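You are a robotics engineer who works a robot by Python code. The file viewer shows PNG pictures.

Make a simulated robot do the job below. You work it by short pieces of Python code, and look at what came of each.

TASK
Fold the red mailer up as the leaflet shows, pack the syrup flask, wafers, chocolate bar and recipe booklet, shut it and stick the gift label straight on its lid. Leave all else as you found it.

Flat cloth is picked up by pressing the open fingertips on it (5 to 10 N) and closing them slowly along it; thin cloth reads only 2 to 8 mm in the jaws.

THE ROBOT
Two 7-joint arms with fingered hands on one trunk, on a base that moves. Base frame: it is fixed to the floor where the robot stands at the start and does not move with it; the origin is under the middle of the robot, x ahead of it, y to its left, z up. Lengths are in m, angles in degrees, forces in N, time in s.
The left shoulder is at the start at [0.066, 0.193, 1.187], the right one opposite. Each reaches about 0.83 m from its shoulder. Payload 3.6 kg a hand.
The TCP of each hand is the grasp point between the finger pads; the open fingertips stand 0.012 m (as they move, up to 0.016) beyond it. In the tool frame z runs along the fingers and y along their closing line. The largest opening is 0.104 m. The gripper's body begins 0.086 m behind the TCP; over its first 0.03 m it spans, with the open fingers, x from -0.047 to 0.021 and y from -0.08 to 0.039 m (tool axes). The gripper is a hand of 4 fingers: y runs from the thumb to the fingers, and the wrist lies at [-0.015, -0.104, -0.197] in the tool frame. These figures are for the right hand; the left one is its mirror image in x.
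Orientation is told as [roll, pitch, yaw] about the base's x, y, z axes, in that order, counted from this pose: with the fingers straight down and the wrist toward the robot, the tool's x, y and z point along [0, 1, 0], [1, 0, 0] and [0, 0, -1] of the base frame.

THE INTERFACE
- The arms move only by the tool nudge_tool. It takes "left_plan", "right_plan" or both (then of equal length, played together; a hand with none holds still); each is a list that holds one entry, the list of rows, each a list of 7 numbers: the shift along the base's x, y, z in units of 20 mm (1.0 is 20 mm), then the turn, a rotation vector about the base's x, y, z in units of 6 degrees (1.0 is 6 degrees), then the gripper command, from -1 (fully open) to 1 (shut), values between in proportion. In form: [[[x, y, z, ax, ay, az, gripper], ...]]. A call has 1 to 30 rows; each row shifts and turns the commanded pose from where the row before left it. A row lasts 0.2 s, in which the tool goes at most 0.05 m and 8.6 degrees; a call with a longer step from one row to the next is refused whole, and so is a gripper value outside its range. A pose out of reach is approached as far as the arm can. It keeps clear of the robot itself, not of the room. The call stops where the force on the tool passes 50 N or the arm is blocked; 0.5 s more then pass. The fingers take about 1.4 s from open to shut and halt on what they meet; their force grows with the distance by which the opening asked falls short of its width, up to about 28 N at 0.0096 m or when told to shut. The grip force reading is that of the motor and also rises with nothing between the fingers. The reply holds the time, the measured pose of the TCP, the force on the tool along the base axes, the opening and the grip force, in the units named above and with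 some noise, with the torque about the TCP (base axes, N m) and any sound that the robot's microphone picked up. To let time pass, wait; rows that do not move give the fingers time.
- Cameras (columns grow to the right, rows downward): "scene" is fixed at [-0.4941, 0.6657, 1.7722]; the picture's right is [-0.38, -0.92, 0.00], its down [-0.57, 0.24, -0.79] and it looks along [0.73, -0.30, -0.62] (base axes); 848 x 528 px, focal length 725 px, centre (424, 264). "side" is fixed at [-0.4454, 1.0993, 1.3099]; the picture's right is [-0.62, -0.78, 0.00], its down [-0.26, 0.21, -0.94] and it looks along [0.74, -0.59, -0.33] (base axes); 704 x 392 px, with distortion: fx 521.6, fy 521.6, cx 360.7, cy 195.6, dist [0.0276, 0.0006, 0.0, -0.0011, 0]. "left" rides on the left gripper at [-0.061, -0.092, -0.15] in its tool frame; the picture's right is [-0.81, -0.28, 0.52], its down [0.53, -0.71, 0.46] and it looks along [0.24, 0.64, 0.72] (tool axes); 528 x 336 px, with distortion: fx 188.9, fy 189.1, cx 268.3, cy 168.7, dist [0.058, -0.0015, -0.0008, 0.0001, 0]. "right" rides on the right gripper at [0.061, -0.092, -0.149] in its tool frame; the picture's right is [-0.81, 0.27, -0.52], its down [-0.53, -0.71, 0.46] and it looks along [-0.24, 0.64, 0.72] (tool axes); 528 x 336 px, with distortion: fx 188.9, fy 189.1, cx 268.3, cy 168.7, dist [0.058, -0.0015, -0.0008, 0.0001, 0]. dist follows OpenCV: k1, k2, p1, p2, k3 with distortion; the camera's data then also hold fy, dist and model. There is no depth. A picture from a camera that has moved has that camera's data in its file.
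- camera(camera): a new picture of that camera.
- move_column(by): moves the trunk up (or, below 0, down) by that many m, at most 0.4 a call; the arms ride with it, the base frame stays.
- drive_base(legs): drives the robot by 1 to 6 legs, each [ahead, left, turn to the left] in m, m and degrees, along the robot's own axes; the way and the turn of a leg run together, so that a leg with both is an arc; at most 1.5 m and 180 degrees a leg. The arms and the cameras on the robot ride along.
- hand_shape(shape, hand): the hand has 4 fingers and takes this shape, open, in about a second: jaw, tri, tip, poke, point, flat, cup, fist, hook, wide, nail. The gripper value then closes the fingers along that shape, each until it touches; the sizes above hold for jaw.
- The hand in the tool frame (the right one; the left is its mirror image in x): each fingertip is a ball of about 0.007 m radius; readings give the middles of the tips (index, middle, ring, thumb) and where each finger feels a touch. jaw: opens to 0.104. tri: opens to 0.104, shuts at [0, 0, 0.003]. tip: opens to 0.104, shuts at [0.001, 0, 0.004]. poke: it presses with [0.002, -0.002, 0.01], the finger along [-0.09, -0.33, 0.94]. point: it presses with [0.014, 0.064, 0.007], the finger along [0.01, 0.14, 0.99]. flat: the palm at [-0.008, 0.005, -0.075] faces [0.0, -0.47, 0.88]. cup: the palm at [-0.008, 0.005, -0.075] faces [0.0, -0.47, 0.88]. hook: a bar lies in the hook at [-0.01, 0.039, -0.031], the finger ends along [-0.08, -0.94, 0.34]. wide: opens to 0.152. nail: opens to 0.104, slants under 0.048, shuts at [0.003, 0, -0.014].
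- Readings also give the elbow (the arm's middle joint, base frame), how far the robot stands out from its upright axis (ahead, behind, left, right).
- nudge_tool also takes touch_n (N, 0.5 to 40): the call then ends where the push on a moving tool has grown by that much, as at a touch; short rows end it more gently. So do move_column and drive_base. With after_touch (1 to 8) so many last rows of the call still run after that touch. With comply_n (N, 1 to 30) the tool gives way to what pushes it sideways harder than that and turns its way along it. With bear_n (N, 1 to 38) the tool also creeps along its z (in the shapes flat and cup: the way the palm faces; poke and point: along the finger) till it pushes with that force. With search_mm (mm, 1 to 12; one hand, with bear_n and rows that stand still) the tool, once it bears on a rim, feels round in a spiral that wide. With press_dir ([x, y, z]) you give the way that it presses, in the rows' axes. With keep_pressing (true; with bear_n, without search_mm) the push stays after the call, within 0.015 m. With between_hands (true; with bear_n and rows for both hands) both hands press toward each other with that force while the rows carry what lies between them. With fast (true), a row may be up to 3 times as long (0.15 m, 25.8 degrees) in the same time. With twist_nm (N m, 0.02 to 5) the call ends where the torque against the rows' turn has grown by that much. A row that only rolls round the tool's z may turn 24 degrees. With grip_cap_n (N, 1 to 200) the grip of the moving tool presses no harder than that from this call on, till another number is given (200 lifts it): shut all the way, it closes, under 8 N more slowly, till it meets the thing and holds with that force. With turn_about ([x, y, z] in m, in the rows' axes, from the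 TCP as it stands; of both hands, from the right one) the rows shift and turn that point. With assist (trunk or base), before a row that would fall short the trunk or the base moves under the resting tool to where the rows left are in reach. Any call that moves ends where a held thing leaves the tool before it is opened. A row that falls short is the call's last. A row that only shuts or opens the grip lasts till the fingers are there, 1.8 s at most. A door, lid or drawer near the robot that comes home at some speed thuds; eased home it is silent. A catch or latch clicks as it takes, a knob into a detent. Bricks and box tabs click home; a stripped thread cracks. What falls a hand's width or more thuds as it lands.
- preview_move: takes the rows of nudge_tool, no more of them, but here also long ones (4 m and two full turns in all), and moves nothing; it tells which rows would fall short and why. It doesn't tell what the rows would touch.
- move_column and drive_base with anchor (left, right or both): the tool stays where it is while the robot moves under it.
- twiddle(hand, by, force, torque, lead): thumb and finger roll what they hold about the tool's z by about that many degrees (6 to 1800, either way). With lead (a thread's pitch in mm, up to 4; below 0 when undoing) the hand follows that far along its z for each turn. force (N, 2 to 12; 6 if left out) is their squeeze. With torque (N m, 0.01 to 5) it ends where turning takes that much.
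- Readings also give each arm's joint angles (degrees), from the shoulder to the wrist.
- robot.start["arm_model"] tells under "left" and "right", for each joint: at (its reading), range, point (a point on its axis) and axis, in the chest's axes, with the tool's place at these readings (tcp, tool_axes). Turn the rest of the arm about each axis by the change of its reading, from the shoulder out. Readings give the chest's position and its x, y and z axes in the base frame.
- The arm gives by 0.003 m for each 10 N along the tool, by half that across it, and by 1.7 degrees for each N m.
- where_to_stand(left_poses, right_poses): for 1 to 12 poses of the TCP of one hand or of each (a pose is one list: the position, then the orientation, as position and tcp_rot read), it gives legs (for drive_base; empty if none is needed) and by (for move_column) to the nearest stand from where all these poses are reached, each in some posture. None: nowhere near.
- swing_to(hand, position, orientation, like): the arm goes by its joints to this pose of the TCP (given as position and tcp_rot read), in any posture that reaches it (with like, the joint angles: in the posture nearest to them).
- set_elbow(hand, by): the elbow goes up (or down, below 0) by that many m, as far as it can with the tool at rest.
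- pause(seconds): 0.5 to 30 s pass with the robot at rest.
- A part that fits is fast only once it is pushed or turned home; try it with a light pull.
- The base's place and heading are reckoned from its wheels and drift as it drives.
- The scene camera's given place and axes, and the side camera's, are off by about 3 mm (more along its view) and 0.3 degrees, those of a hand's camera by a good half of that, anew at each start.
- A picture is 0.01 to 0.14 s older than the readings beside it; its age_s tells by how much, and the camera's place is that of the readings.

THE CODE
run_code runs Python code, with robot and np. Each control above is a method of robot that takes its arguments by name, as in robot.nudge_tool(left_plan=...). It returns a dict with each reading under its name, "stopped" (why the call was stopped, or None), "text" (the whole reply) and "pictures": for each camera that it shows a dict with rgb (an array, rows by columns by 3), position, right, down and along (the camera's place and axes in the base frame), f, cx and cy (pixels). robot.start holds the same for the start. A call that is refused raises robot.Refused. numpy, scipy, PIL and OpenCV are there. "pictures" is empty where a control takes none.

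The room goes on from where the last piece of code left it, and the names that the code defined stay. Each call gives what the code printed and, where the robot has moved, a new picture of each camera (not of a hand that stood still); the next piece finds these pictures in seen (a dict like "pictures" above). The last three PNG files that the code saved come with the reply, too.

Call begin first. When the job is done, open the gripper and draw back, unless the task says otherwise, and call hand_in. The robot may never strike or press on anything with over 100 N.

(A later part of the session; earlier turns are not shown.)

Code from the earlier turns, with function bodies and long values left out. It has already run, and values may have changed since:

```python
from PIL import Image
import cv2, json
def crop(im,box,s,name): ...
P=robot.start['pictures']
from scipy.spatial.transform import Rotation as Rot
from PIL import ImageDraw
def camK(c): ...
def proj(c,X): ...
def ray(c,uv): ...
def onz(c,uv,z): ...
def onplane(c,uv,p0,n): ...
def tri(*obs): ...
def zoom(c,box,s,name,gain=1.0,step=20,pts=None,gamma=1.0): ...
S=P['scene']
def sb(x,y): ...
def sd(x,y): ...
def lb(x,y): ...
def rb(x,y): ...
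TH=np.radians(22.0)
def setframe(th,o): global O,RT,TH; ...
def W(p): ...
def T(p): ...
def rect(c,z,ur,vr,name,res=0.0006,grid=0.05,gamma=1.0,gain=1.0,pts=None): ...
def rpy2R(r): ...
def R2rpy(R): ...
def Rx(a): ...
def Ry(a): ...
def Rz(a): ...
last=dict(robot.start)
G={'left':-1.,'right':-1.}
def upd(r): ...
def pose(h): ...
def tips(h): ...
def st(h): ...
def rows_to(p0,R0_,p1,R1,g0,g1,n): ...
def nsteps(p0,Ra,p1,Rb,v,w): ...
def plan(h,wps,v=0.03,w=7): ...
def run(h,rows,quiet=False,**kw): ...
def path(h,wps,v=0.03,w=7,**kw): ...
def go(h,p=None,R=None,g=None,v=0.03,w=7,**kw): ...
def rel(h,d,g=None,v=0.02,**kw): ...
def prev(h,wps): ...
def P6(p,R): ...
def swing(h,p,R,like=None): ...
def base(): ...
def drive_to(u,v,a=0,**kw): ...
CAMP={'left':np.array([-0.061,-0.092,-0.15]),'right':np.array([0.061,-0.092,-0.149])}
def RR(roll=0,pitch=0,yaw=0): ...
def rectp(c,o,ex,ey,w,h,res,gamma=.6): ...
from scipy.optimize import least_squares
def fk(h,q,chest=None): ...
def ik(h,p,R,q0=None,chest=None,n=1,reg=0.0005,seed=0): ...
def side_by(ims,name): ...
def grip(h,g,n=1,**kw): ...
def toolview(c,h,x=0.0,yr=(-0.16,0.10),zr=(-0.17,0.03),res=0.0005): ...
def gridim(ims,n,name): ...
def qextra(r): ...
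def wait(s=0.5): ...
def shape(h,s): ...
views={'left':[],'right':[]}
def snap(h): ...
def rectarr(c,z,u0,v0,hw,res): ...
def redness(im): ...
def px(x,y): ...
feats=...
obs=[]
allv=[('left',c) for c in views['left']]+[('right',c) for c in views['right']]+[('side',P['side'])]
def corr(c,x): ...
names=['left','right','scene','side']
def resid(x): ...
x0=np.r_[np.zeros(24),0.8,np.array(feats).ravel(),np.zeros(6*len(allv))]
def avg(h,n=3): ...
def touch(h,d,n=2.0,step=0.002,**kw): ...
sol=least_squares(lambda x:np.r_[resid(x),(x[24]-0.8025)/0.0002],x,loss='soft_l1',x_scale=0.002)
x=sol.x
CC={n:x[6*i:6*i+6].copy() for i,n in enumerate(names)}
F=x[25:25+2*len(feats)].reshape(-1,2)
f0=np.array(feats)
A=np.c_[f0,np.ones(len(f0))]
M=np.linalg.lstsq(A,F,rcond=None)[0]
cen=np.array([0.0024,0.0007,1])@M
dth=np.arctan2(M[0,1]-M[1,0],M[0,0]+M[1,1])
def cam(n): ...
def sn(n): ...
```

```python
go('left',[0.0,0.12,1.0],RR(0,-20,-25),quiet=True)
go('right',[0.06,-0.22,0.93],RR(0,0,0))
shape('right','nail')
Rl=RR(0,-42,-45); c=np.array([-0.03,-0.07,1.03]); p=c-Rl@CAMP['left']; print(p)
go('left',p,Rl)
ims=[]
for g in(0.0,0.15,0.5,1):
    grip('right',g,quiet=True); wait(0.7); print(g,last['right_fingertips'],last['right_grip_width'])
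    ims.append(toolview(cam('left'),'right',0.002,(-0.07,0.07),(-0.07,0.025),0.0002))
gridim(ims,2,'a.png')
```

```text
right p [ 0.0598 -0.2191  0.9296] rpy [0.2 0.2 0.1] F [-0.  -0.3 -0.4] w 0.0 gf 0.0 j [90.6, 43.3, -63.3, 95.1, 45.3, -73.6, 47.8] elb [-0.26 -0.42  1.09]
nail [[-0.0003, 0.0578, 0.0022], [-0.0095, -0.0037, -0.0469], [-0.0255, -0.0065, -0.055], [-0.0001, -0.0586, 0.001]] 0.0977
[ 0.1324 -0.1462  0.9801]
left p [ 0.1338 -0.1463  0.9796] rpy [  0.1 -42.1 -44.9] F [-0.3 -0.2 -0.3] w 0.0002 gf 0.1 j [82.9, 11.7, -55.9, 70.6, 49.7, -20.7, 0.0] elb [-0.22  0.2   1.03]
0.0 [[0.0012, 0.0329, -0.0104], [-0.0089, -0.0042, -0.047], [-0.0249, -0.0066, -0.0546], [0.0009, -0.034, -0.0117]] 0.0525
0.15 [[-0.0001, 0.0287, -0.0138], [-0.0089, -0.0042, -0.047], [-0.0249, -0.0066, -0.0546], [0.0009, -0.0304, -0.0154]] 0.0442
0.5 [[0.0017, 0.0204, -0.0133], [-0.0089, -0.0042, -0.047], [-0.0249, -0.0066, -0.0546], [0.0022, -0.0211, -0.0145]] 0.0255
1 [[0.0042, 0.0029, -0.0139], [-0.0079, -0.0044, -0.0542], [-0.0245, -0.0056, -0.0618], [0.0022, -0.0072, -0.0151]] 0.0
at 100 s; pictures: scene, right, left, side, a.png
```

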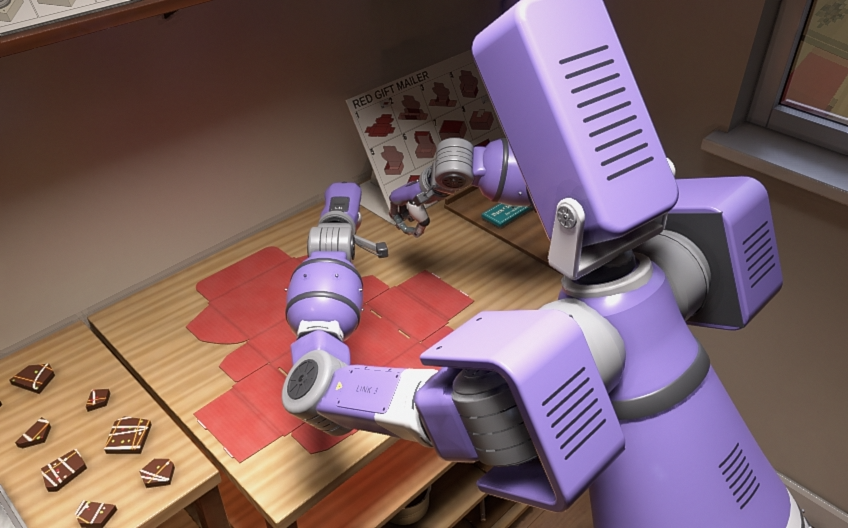

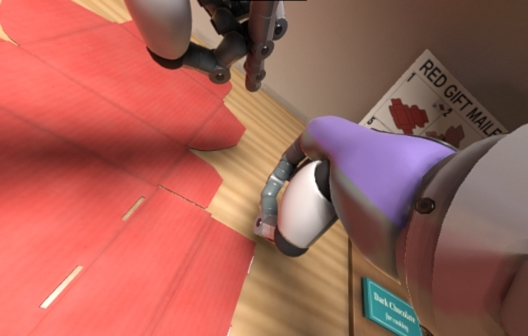

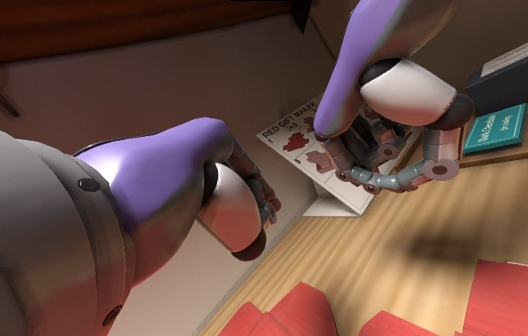

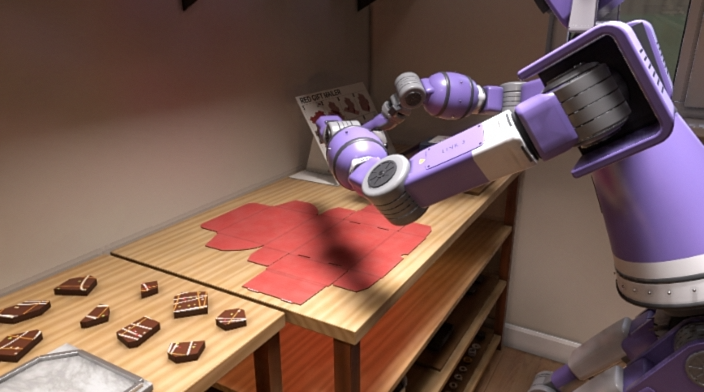

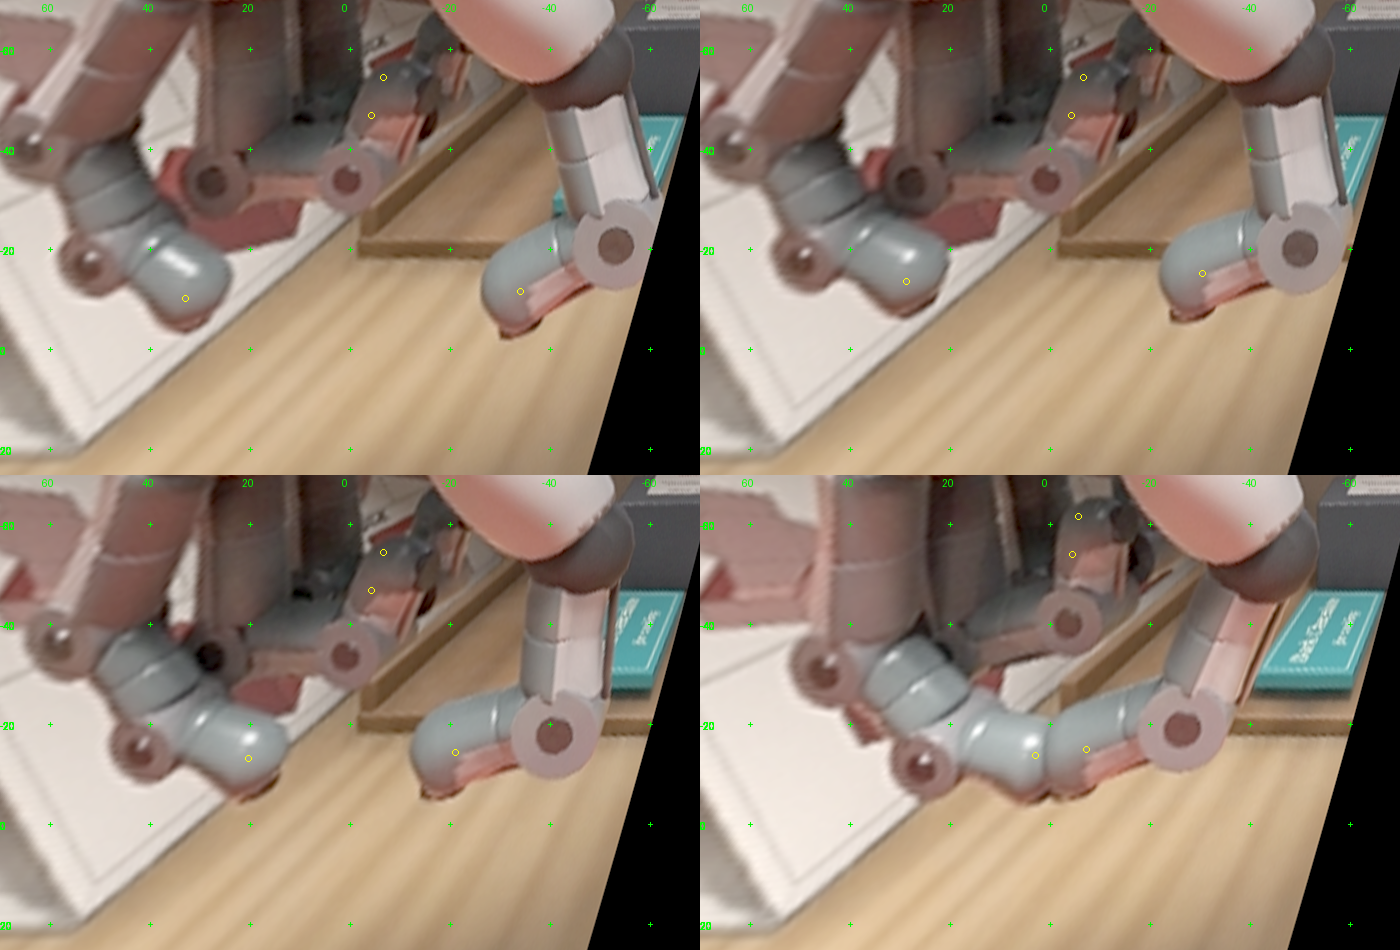

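```python
ZT=0.800; ZB=0.8015
# box model: B = dict(u,v,yaw + crease angles)
def mirror(P_): return [(a,-b) for a,b in P_]
def Hm(p,ax,a):
    R=Rot.from_rotvec(np.array(ax,float)*np.radians(a)).as_matrix(); M=np.eye(4); M[:3,:3]=R; p=np.array([*p,0.]); M[:3,3]=p-R@p; return M
PAN={'base':(None,None,None,[(-.0762,-.118),(-.0762,.118),(.0762,.118),(.0762,-.118)]),
 'front':('base',(-.0762,0),(0,1,0),[(-.0762,-.1145),(-.154,-.1145),(-.154,-.011),(-.143,0),(-.154,.011),(-.154,.1145),(-.0762,.1145)]),
 'back':('base',(.0762,0),(0,-1,0),[(.0762,-.1145),(.154,-.1145),(.154,.1145),(.0762,.1145)]),
 'lid':('back',(.154,0),(0,-1,0),[(.154,-.1065),(.303,-.1065),(.303,.1065),(.154,.1065)]),
 'tuck':('lid',(.303,0),(0,-1,0),[(.303,-.102),(.358,-.102),(.370,-.097),(.375,-.085),(.375,.085),(.370,.097),(.358,.102),(.303,.102)])}
for s,n in((1,'L'),(-1,'R')):
    m=lambda P_:[(a,b*s) for a,b in P_]
    PAN['ef'+n]=('front',(0,.1145*s),(s,0,0),m([(-.080,.1145),(-.080,.184),(-.084,.187),(-.137,.187),(-.149,.163),(-.152,.1145)]))
    PAN['eb'+n]=('back',(0,.1145*s),(s,0,0),m([(.080,.1145),(.080,.184),(.084,.187),(.136,.187),(.148,.163),(.151,.1145)]))
    PAN['side'+n]=('base',(0,.118*s),(s,0,0),m([(-.0775,.118),(-.0775,.1965),(.0775,.1965),(.0775,.118)]))
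    PAN['rim'+n]=('side'+n,(0,.1965*s),(s,0,0),m([(-.0735,.1965),(-.0735,.2035),(.0735,.2035),(.0735,.1965)]))
    PAN['in'+n]=('rim'+n,(0,.2035*s),(s,0,0),m([(-.0735,.2035),(-.071,.278),(-.055,.278),(-.053,.282),(-.028,.282),(-.026,.278),(.026,.278),(.028,.282),(.053,.282),(.055,.278),(.071,.278),(.0735,.2035)]))
    PAN['dust'+n]=('lid',(0,.1065*s),(s,0,0),m([(.156,.1065),(.159,.122),(.170,.138),(.195,.160),(.222,.175),(.271,.175),(.296,.1065)]))
B={k:0. for k in PAN if k!='base'}; B.update(u=0.,v=0.,yaw=0.)
def frames(b):
    M=np.eye(4); M[:3,:3]=Rz(b['yaw'])@Ry(b.get('pitch',0))@Rx(b.get('roll',0)); M[:3,3]=[b['u'],b['v'],ZB+b.get('dz',0)]; Fm={'base':M}
    for k,(par,p,ax,_) in PAN.items():
        if par: Fm[k]=Fm[par]@Hm(p,ax,b[k])
    return Fm
def bp(k,a,b_,h=0,b=None): return (frames(B if b is None else b)[k]@np.array([a,b_,h,1]))[:3]
def polys(b):
    Fm=frames(b); return {k:(np.c_[np.array(v[3]),np.zeros(len(v[3])),np.ones(len(v[3]))]@Fm[k].T)[:,:3] for k,v in PAN.items()}
def over(c,b=None,box=None,s=2,only=None,gamma=.8,pts=None,lines=True):
    b=B if b is None else b; im=c['rgb']; box=box or (0,0,im.shape[1],im.shape[0])
    I=Image.fromarray((255*(im/255.)**gamma).astype(np.uint8)).crop(box); I=I.resize((int(I.width*s),int(I.height*s)),Image.BICUBIC); Dr=ImageDraw.Draw(I)
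    K,d,R,p=camK(c)
    def pp(X):
        Y=(W(X)-p)@R.T; q=proj(c,W(X)); q[np.hypot(Y[:,0],Y[:,1])>2.2*Y[:,2]]=np.nan; return (q+.5-np.array(box[:2]))*s
    if lines:
      for k,Pn in polys(b).items():
        if only and k not in only: continue
        for a,b2 in zip(Pn,np.roll(Pn,-1,0)):
            n=max(2,int(np.linalg.norm(a-b2)/0.004)); q=pp(np.linspace(a,b2,n))
            for t in q:
                if not np.isnan(t[0]): Dr.rectangle([t[0]-.5,t[1]-.5,t[0]+.5,t[1]+.5],fill=(0,255,255))
    if pts is not None:
        for t in pp(np.atleast_2d(pts)):
            if not np.isnan(t[0]): Dr.ellipse([t[0]-3,t[1]-3,t[0]+3,t[1]+3],outline=(255,255,0))
    for u in range((box[0]//20+1)*20,box[2],20):
        x=(u+.5-box[0])*s; Dr.line([x,0,x,5],fill=(0,255,0))
        if u%40==0 or s>=3: Dr.text((x+2,5),str(u),fill=(0,255,0))
    for v in range((box[1]//20+1)*20,box[3],20):
        y=(v+.5-box[1])*s; Dr.line([0,y,5,y],fill=(0,255,0)); Dr.text((7,y-4),str(v),fill=(0,255,0))
    return I
def at(pt,R,loc): return np.array(pt,float)-R@np.array(loc,float)
POKE={'left':np.array([-0.002,0.0,0.004]),'right':np.array([0.002,0.0,0.004])}  # ball centre, radius .007
go('left',[0.03,0.07,0.95],RR(0,0,-60),quiet=True)
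RH=RR(0,0,-70)
go('left',at([0.03,0.04,0.82],RH,POKE['left']),RH)
touch('left',[0,0,-0.02],4,0.001); print(avg('left',1))
grip('right',0.15,quiet=True)
Rn=RR(0,-8,0); NT=np.array([0.001,-0.024,-0.006])
go('right',at([-0.162,-0.06,0.90],Rn,NT),Rn,quiet=True)
go('right',at([-0.162,-0.06,0.812],Rn,NT),Rn)
touch('right',[0,0,-0.02],2.5,0.001); p,R=pose('right'); print(p+R@NT)
over(cam('left'),s=2.5).save('a.png')
```

```text
left p [0.0331 0.0415 0.8233] rpy [  0.    0.1 -70. ] F [-0.  -0.3 -0.5] w 0.0002 gf 0.1 j [87.2, 29.3, -68.6, 68.8, 88.2, -56.9, -42.6] elb [-0.24  0.29  1.05]
  >> left_touch: [[-0.0047, 0.0037, 0.0111], -, -, -]
  >> stopped in row 15 (left hand): the force on the tool changed by as much as was asked; the commanded pose now lies on the row's line, as far along as the tool got
left p [0.0333 0.0409 0.8142] rpy [  0.    0.1 -70. ] F [-0.   0.2  1.5] w 0.0002 gf 0.0 j [86.3, 28.6, -68.4, 67.4, 88.1, -56.3, -44.0] elb [-0.24  0.29  1.05]
  >> left_touch: [[-0.0055, 0.0033, 0.0113], -, -, -]
(array([0.0334, 0.0412, 0.814 ]), array([-0.0036,  0.0984,  0.4   ]))
  >> left_touch: [[-0.0055, 0.0044, 0.0111], -, -, -]
  >> left_touch: [[-0.0051, 0.0028, 0.0104], -, -, -]
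right p [-0.1379 -0.0596  0.81  ] rpy [-0.3 -7.9  0.3] F [-0.1 -0.5  0.4] w 0.0438 gf 0.1 j [70.8, 31.1, -85.2, 124.4, 1.7, -93.6, 85.8] elb [-0.29 -0.37  0.98]
  >> stopped in row 15 (right hand): the force on the tool changed by as much as was asked; the commanded pose now lies on the row's line, as far along as the tool got
right p [-0.1368 -0.0597  0.7988] rpy [-0.2 -7.9  0.2] F [ 0.5 -0.6  0.3] w 0.0438 gf 0.1 j [70.6, 31.2, -86.5, 122.7, 0.8, -91.6, 86.9] elb [-0.29 -0.36  0.98]
[-0.1614 -0.0588  0.8014]
at 119 s; pictures: scene, right, left, side, a.png
```

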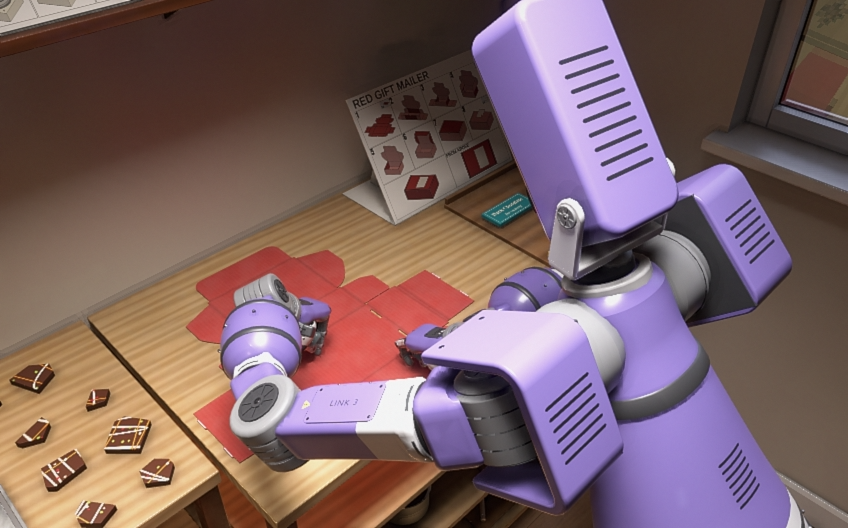

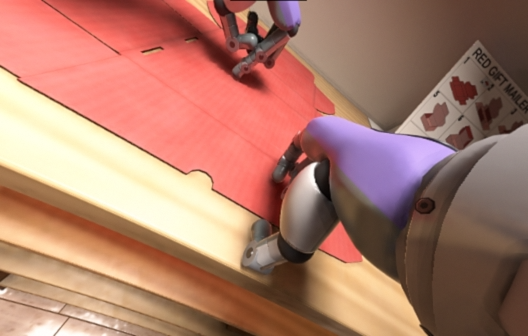

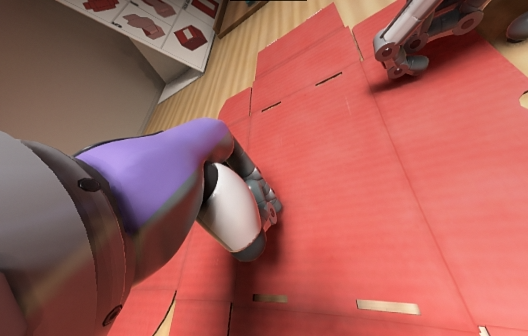

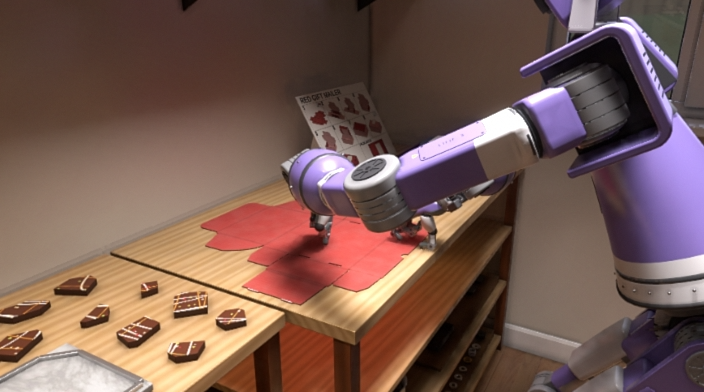

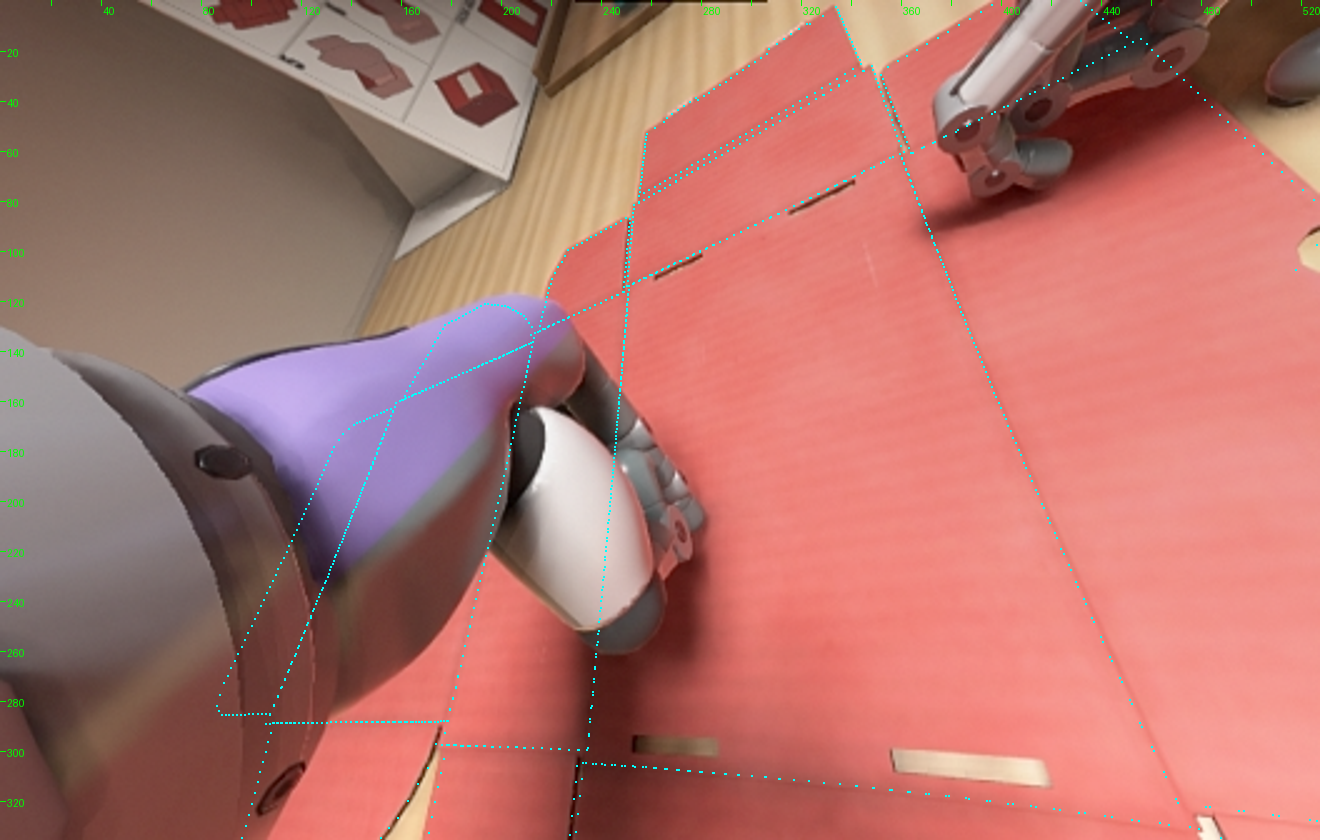

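```python
def qextra(r):
    for l in r['text'].split('\n'):
        k=l.split(':')[0]
        if k in ('time','trunk travel left (down, up)','robot x, y, heading','stands out','chest position','chest axes'): continue
        if any(k==h+'_'+s for h in('left','right') for s in('position','tcp_rot','wrist_force','torque','grip_width','gripper_force','shape','fingertips','joint angles','elbow','mean force','touch')): continue
        if 'joints allow a turn' in l: continue
        if l.strip(): print('  >>',l[:200])
_upd=upd
def upd(r):
    for h in('left','right'):
        last.pop(h+'_touch',None); last.pop(h+'_mean force',None)
    return _upd(r)
extra=qextra
def st(h):
    p,R=pose(h); f=last.get(h+'_mean force',last[h+'_wrist_force'])
    print(h[0].upper(),p,R2rpy(R).round(1),'F',(np.array(f)@RT).round(1),'w',last[h+'_grip_width'],'gf',last[h+'_gripper_force'],'t',last.get(h+'_touch',''),'j',np.round(last[h+'_joint angles']).astype(int))
def press(h,n=4,d=(0,0,-1),k=4,keep=True):
    return run(h,[[0,0,0,0,0,0,G[h]]]*k,bear_n=n,press_dir=list(map(float,RT@np.array(d,float))),keep_pressing=keep)
def step(h,d,n=1,still=0,**kw):
    rows=[[*map(float,RT@np.array(d,float)/n/0.02),0,0,0,G[h]]]*n+[[0,0,0,0,0,0,G[h]]]*still; return run(h,rows,**kw)
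press('left',5)
step('right',[0,0,-0.0008],1,3)
for i in range(6):
    step('right',[0.002,0,0],1,3); print('   ',last['right_fingertips'][3])
st('left')
zoom(cam('right'),(180,130,340,290),6,'a.png',gamma=.7)
```

```text
>> left_still pressing with: 5
L [0.0328 0.0414 0.8128] [  0.    0.  -70.1] F [-0.7 -0.8  3.6] w 0.0002 gf 0.1 t [[-0.0053, 0.0019, 0.0094], None, None, None] j [ 86  28 -68  67  88 -56 -44]
  >> left_still pressing with: 5
R [-0.1385 -0.0603  0.7975] [-0.2 -7.9  0.1] F [0.5 0.  1.5] w 0.0435 gf 0.1 t [None, None, None, [-0.0036, -0.0324, -0.008]] j [ 70  31 -86 123   1 -92  87]
  >> left_still pressing with: 5
R [-0.1351 -0.061   0.797 ] [-0.2 -7.8  0.2] F [-1.4 -0.4  3. ] w 0.0435 gf 0.2 t [None, None, None, [-0.0026, -0.033, -0.0074]] j [ 71  31 -86 122   1 -91  87]
    [0.0008, -0.0299, -0.0152]
  >> left_still pressing with: 5
R [-0.1326 -0.0608  0.7979] [-0.2 -7.9  0.2] F [-0.5  0.1  1.4] w 0.044 gf 0.0 t [None, None, None, [-0.0028, -0.032, -0.0069]] j [ 71  31 -86 122   1 -91  87]
    [0.0009, -0.0291, -0.0148]
  >> left_still pressing with: 5
R [-0.1313 -0.0606  0.797 ] [-0.2 -7.8  0.2] F [-1.1 -0.2  2.7] w 0.0442 gf 0.1 t [None, None, None, [-0.0025, -0.0331, -0.0067]] j [ 71  31 -86 122   2 -91  86]
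    [0.0007, -0.0303, -0.015]
  >> left_still pressing with: 5
R [-0.1284 -0.0608  0.7975] [-0.2 -7.9  0.2] F [-0.9  0.1  2.5] w 0.0432 gf 0.0 t [None, None, None, [-0.003, -0.0328, -0.0065]] j [ 71  31 -86 122   2 -91  86]
    [0.0007, -0.0303, -0.015]
  >> left_still pressing with: 5
R [-0.128  -0.0613  0.7962] [-0.2 -7.8  0.2] F [-1.7 -0.4  3.3] w 0.0439 gf 0.1 t [None, None, None, [-0.0013, -0.0298, -0.0077]] j [ 71  31 -86 121   2 -90  86]
    [0.0007, -0.0303, -0.015]
  >> left_still pressing with: 5
R [-0.1273 -0.0607  0.7959] [-0.2 -7.8  0.2] F [-3.1 -0.2  3.6] w 0.0432 gf 0.0 t [None, None, None, [-0.0034, -0.0294, -0.0081]] j [ 71  31 -86 121   2 -90  86]
    [0.0007, -0.0303, -0.015]
L [0.0335 0.0401 0.8124] [ -0.    0.2 -70. ] F [ 0.8 -0.4  3.5] w 0.0002 gf 0.0 t [[-0.0055, -0.0042, 0.0085], None, None, None] j [ 86  28 -68  67  88 -56 -44]
at 128 s; pictures: scene, right, side, a.png
```

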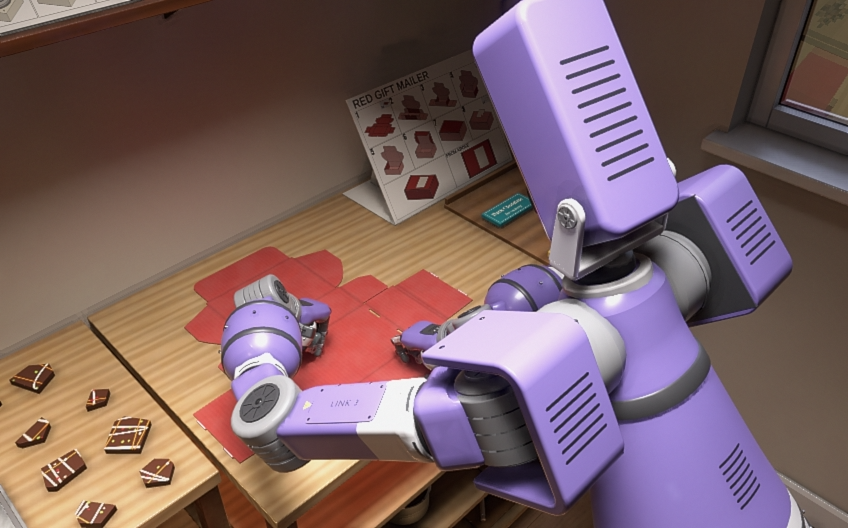

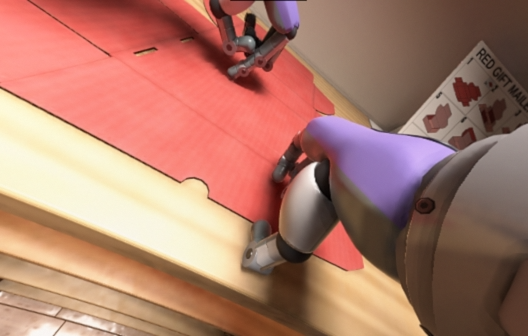

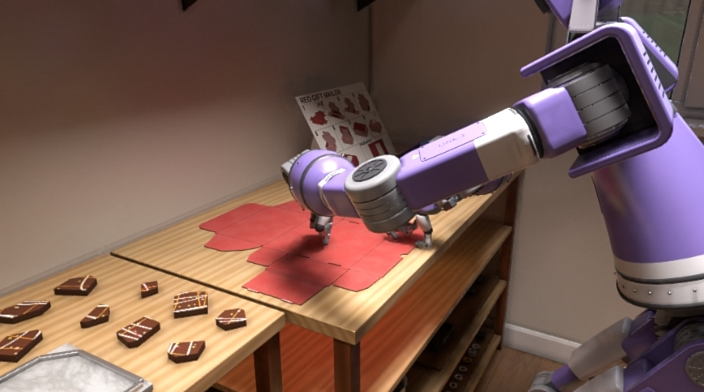

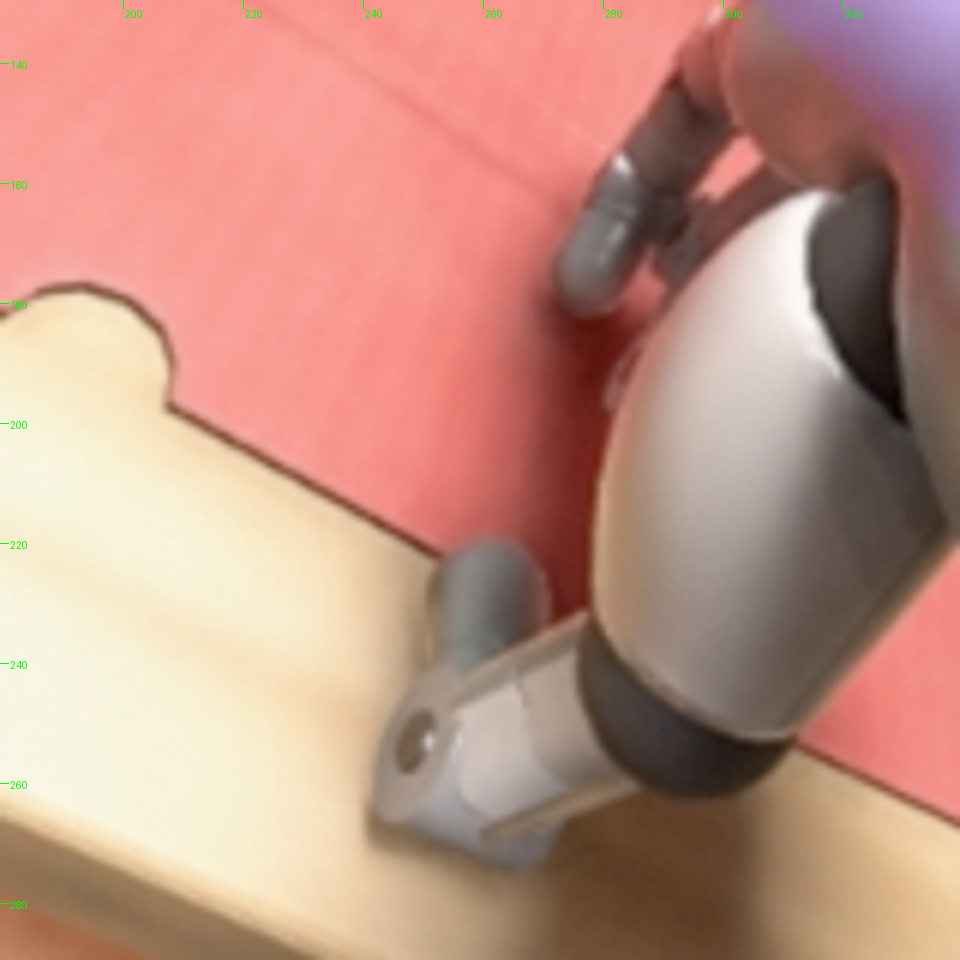

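```python
step('right',[0.001,0,0.004],4,2)
step('right',[0.0,0,0.004],4,2)
a=over(cam('right'),s=2.5); b=over(cam('left'),s=2.5); a.save('a.png'); b.save('b.png')
```

```text
>> left_still pressing with: 5
R [-0.1245 -0.0604  0.8   ] [-0.2 -7.9  0.3] F [-0.6 -0.5  0.1] w 0.0441 gf 0.0 t  j [ 71  31 -85 121   2 -90  86]
  >> left_still pressing with: 5
R [-0.1236 -0.0593  0.8053] [-0.2 -7.9  0.3] F [-0.2 -0.2 -0. ] w 0.0441 gf 0.0 t  j [ 72  31 -85 122   3 -91  86]
at 132 s; pictures: scene, right, side, a.png, b.png
```

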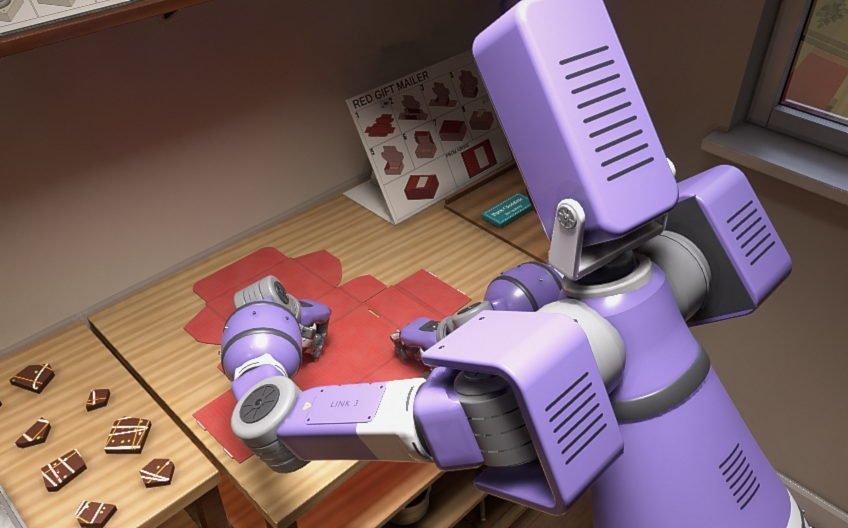

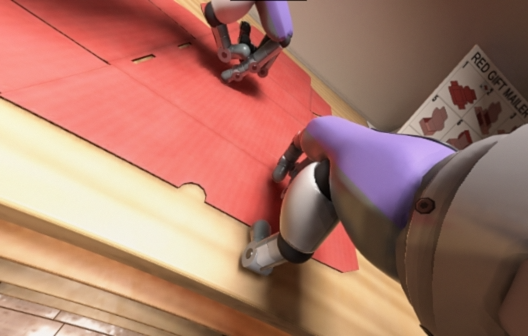

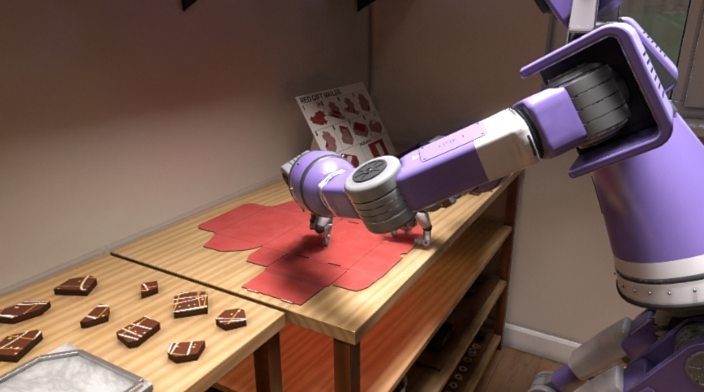

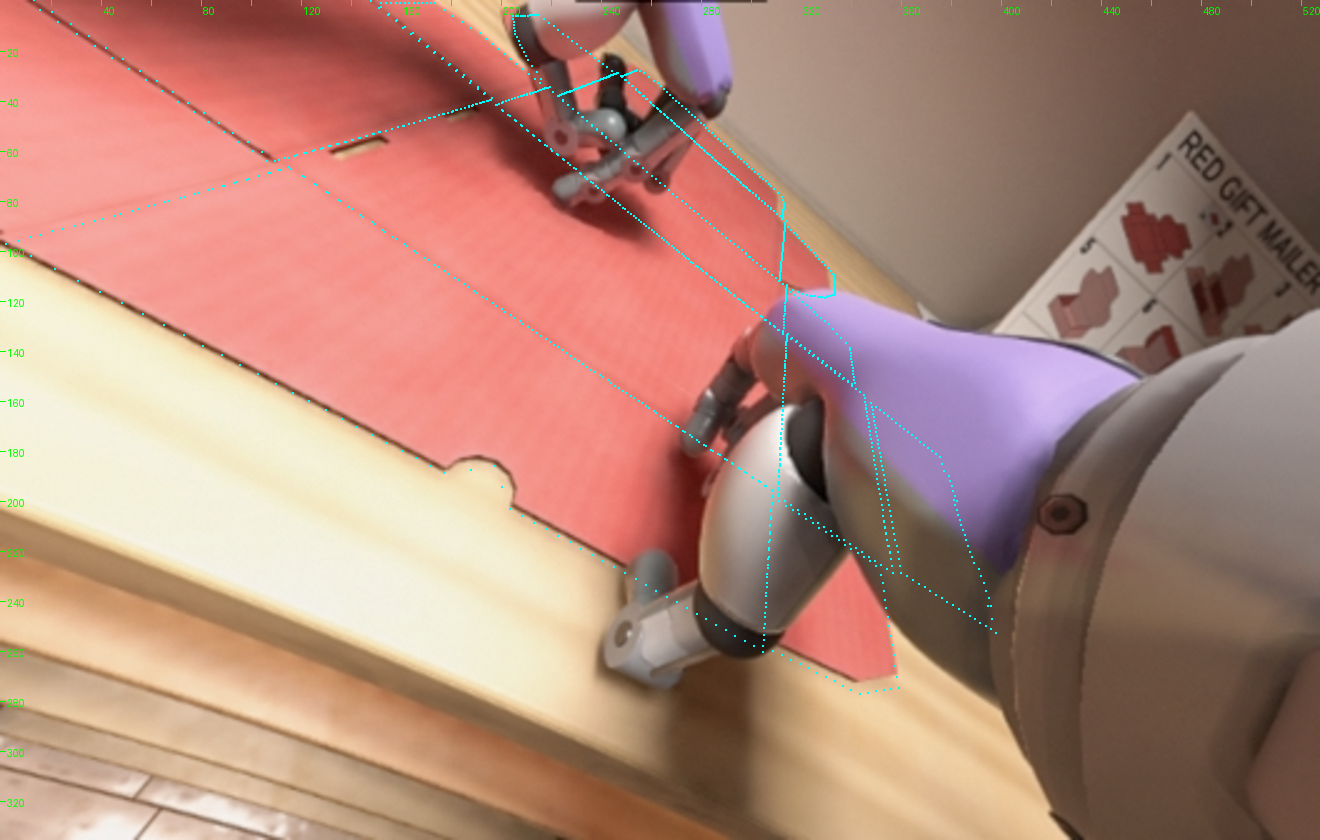

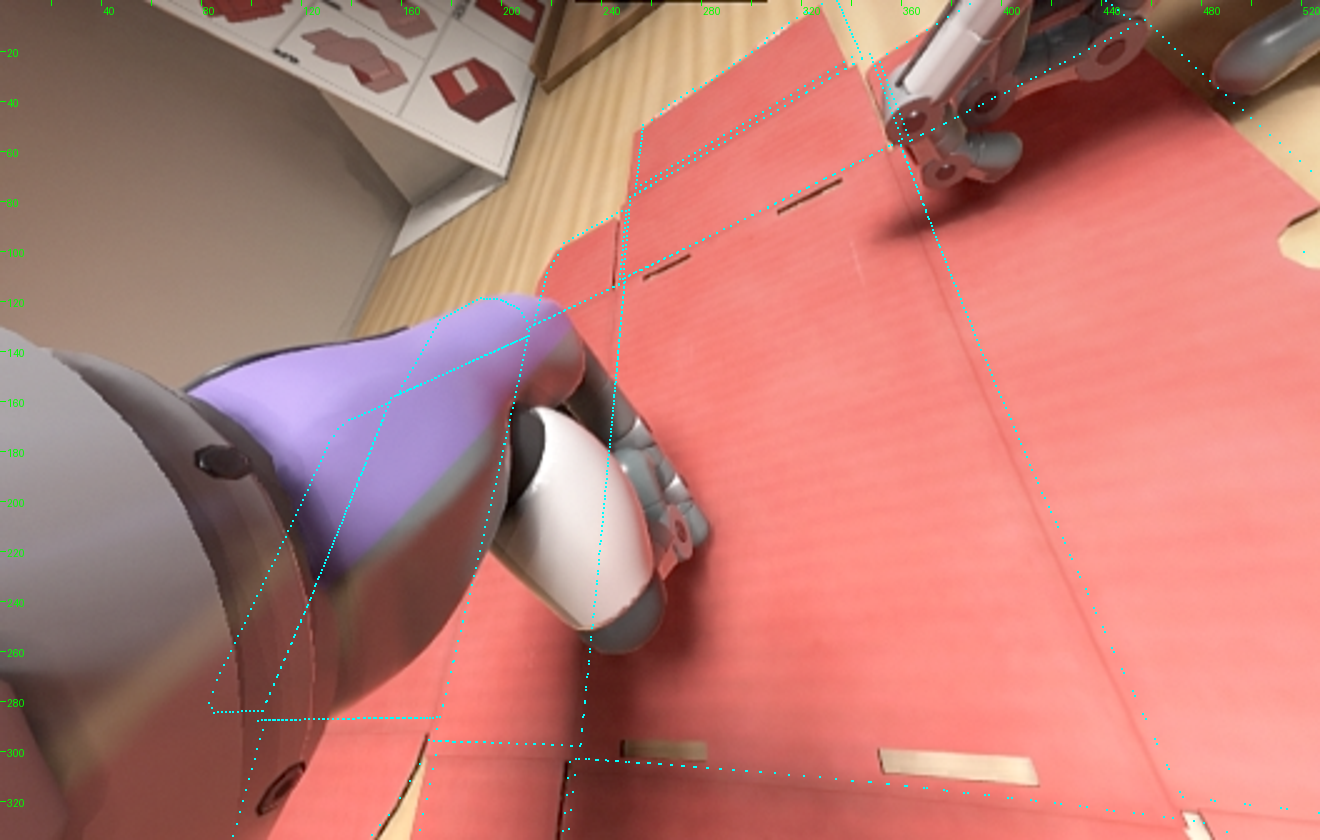

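```python
rel('right',[-0.01,0,0.03],quiet=True); go('right',[-0.10,-0.2,0.93],RR(0,0,0),quiet=True)
rel('left',[0,0,0.06],quiet=True)
shape('left','jaw'); grip('left',-0.1,quiet=True); wait(0.5); print(last['left_fingertips'])
RH=RR(0,0,-80)
go('left',[0.02,0.06,0.825],RH)
touch('left',[0,0,-0.02],3,0.001); press('left',6)
over(cam('right'),s=2.5).save('a.png')
```

```text
>> left_still pressing with: 5
  >> left_still pressing with: 5
jaw [[-0.006, 0.0576, 0.0024], [0.0106, 0.0592, 0.0049], [0.0271, 0.0584, 0.0002], [-0.0002, -0.0598, 0.0011]] 0.0964
[[-0.0058, 0.0364, 0.0039], [0.0101, 0.0358, 0.0041], [0.0275, 0.0363, 0.0002], [-0.0002, -0.0363, 0.0037]]
L [0.0201 0.06   0.8255] [ -0.4  -0.1 -80. ] F [0.1 0.6 0.3] w 0.0569 gf 0.1 t  j [ 86  30 -65  67  93 -64 -57]
  >> stopped in row 14 (left hand): the force on the tool changed by as much as was asked; the commanded pose now lies on the row's line, as far along as the tool got
L [0.0208 0.0581 0.8148] [ -0.3  -0.1 -79.9] F [0.1 0.2 1. ] w 0.0568 gf 0.1 t [None, [0.0092, 0.0342, 0.0123], None, None] j [ 85  29 -65  65  93 -64 -58]
  >> left_still pressing with: 6
L [0.0208 0.0579 0.8146] [ -0.2  -0.2 -79.9] F [-0.4  0.4  5.6] w 0.0571 gf 0.1 t [[-0.0102, 0.0384, 0.0121], [0.0089, 0.0352, 0.0117], None, [-0.0031, -0.0412, 0.0119]] j [ 85  29 -65  65  93 -63 -58]
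at 144 s; pictures: scene, right, left, side, a.png
```

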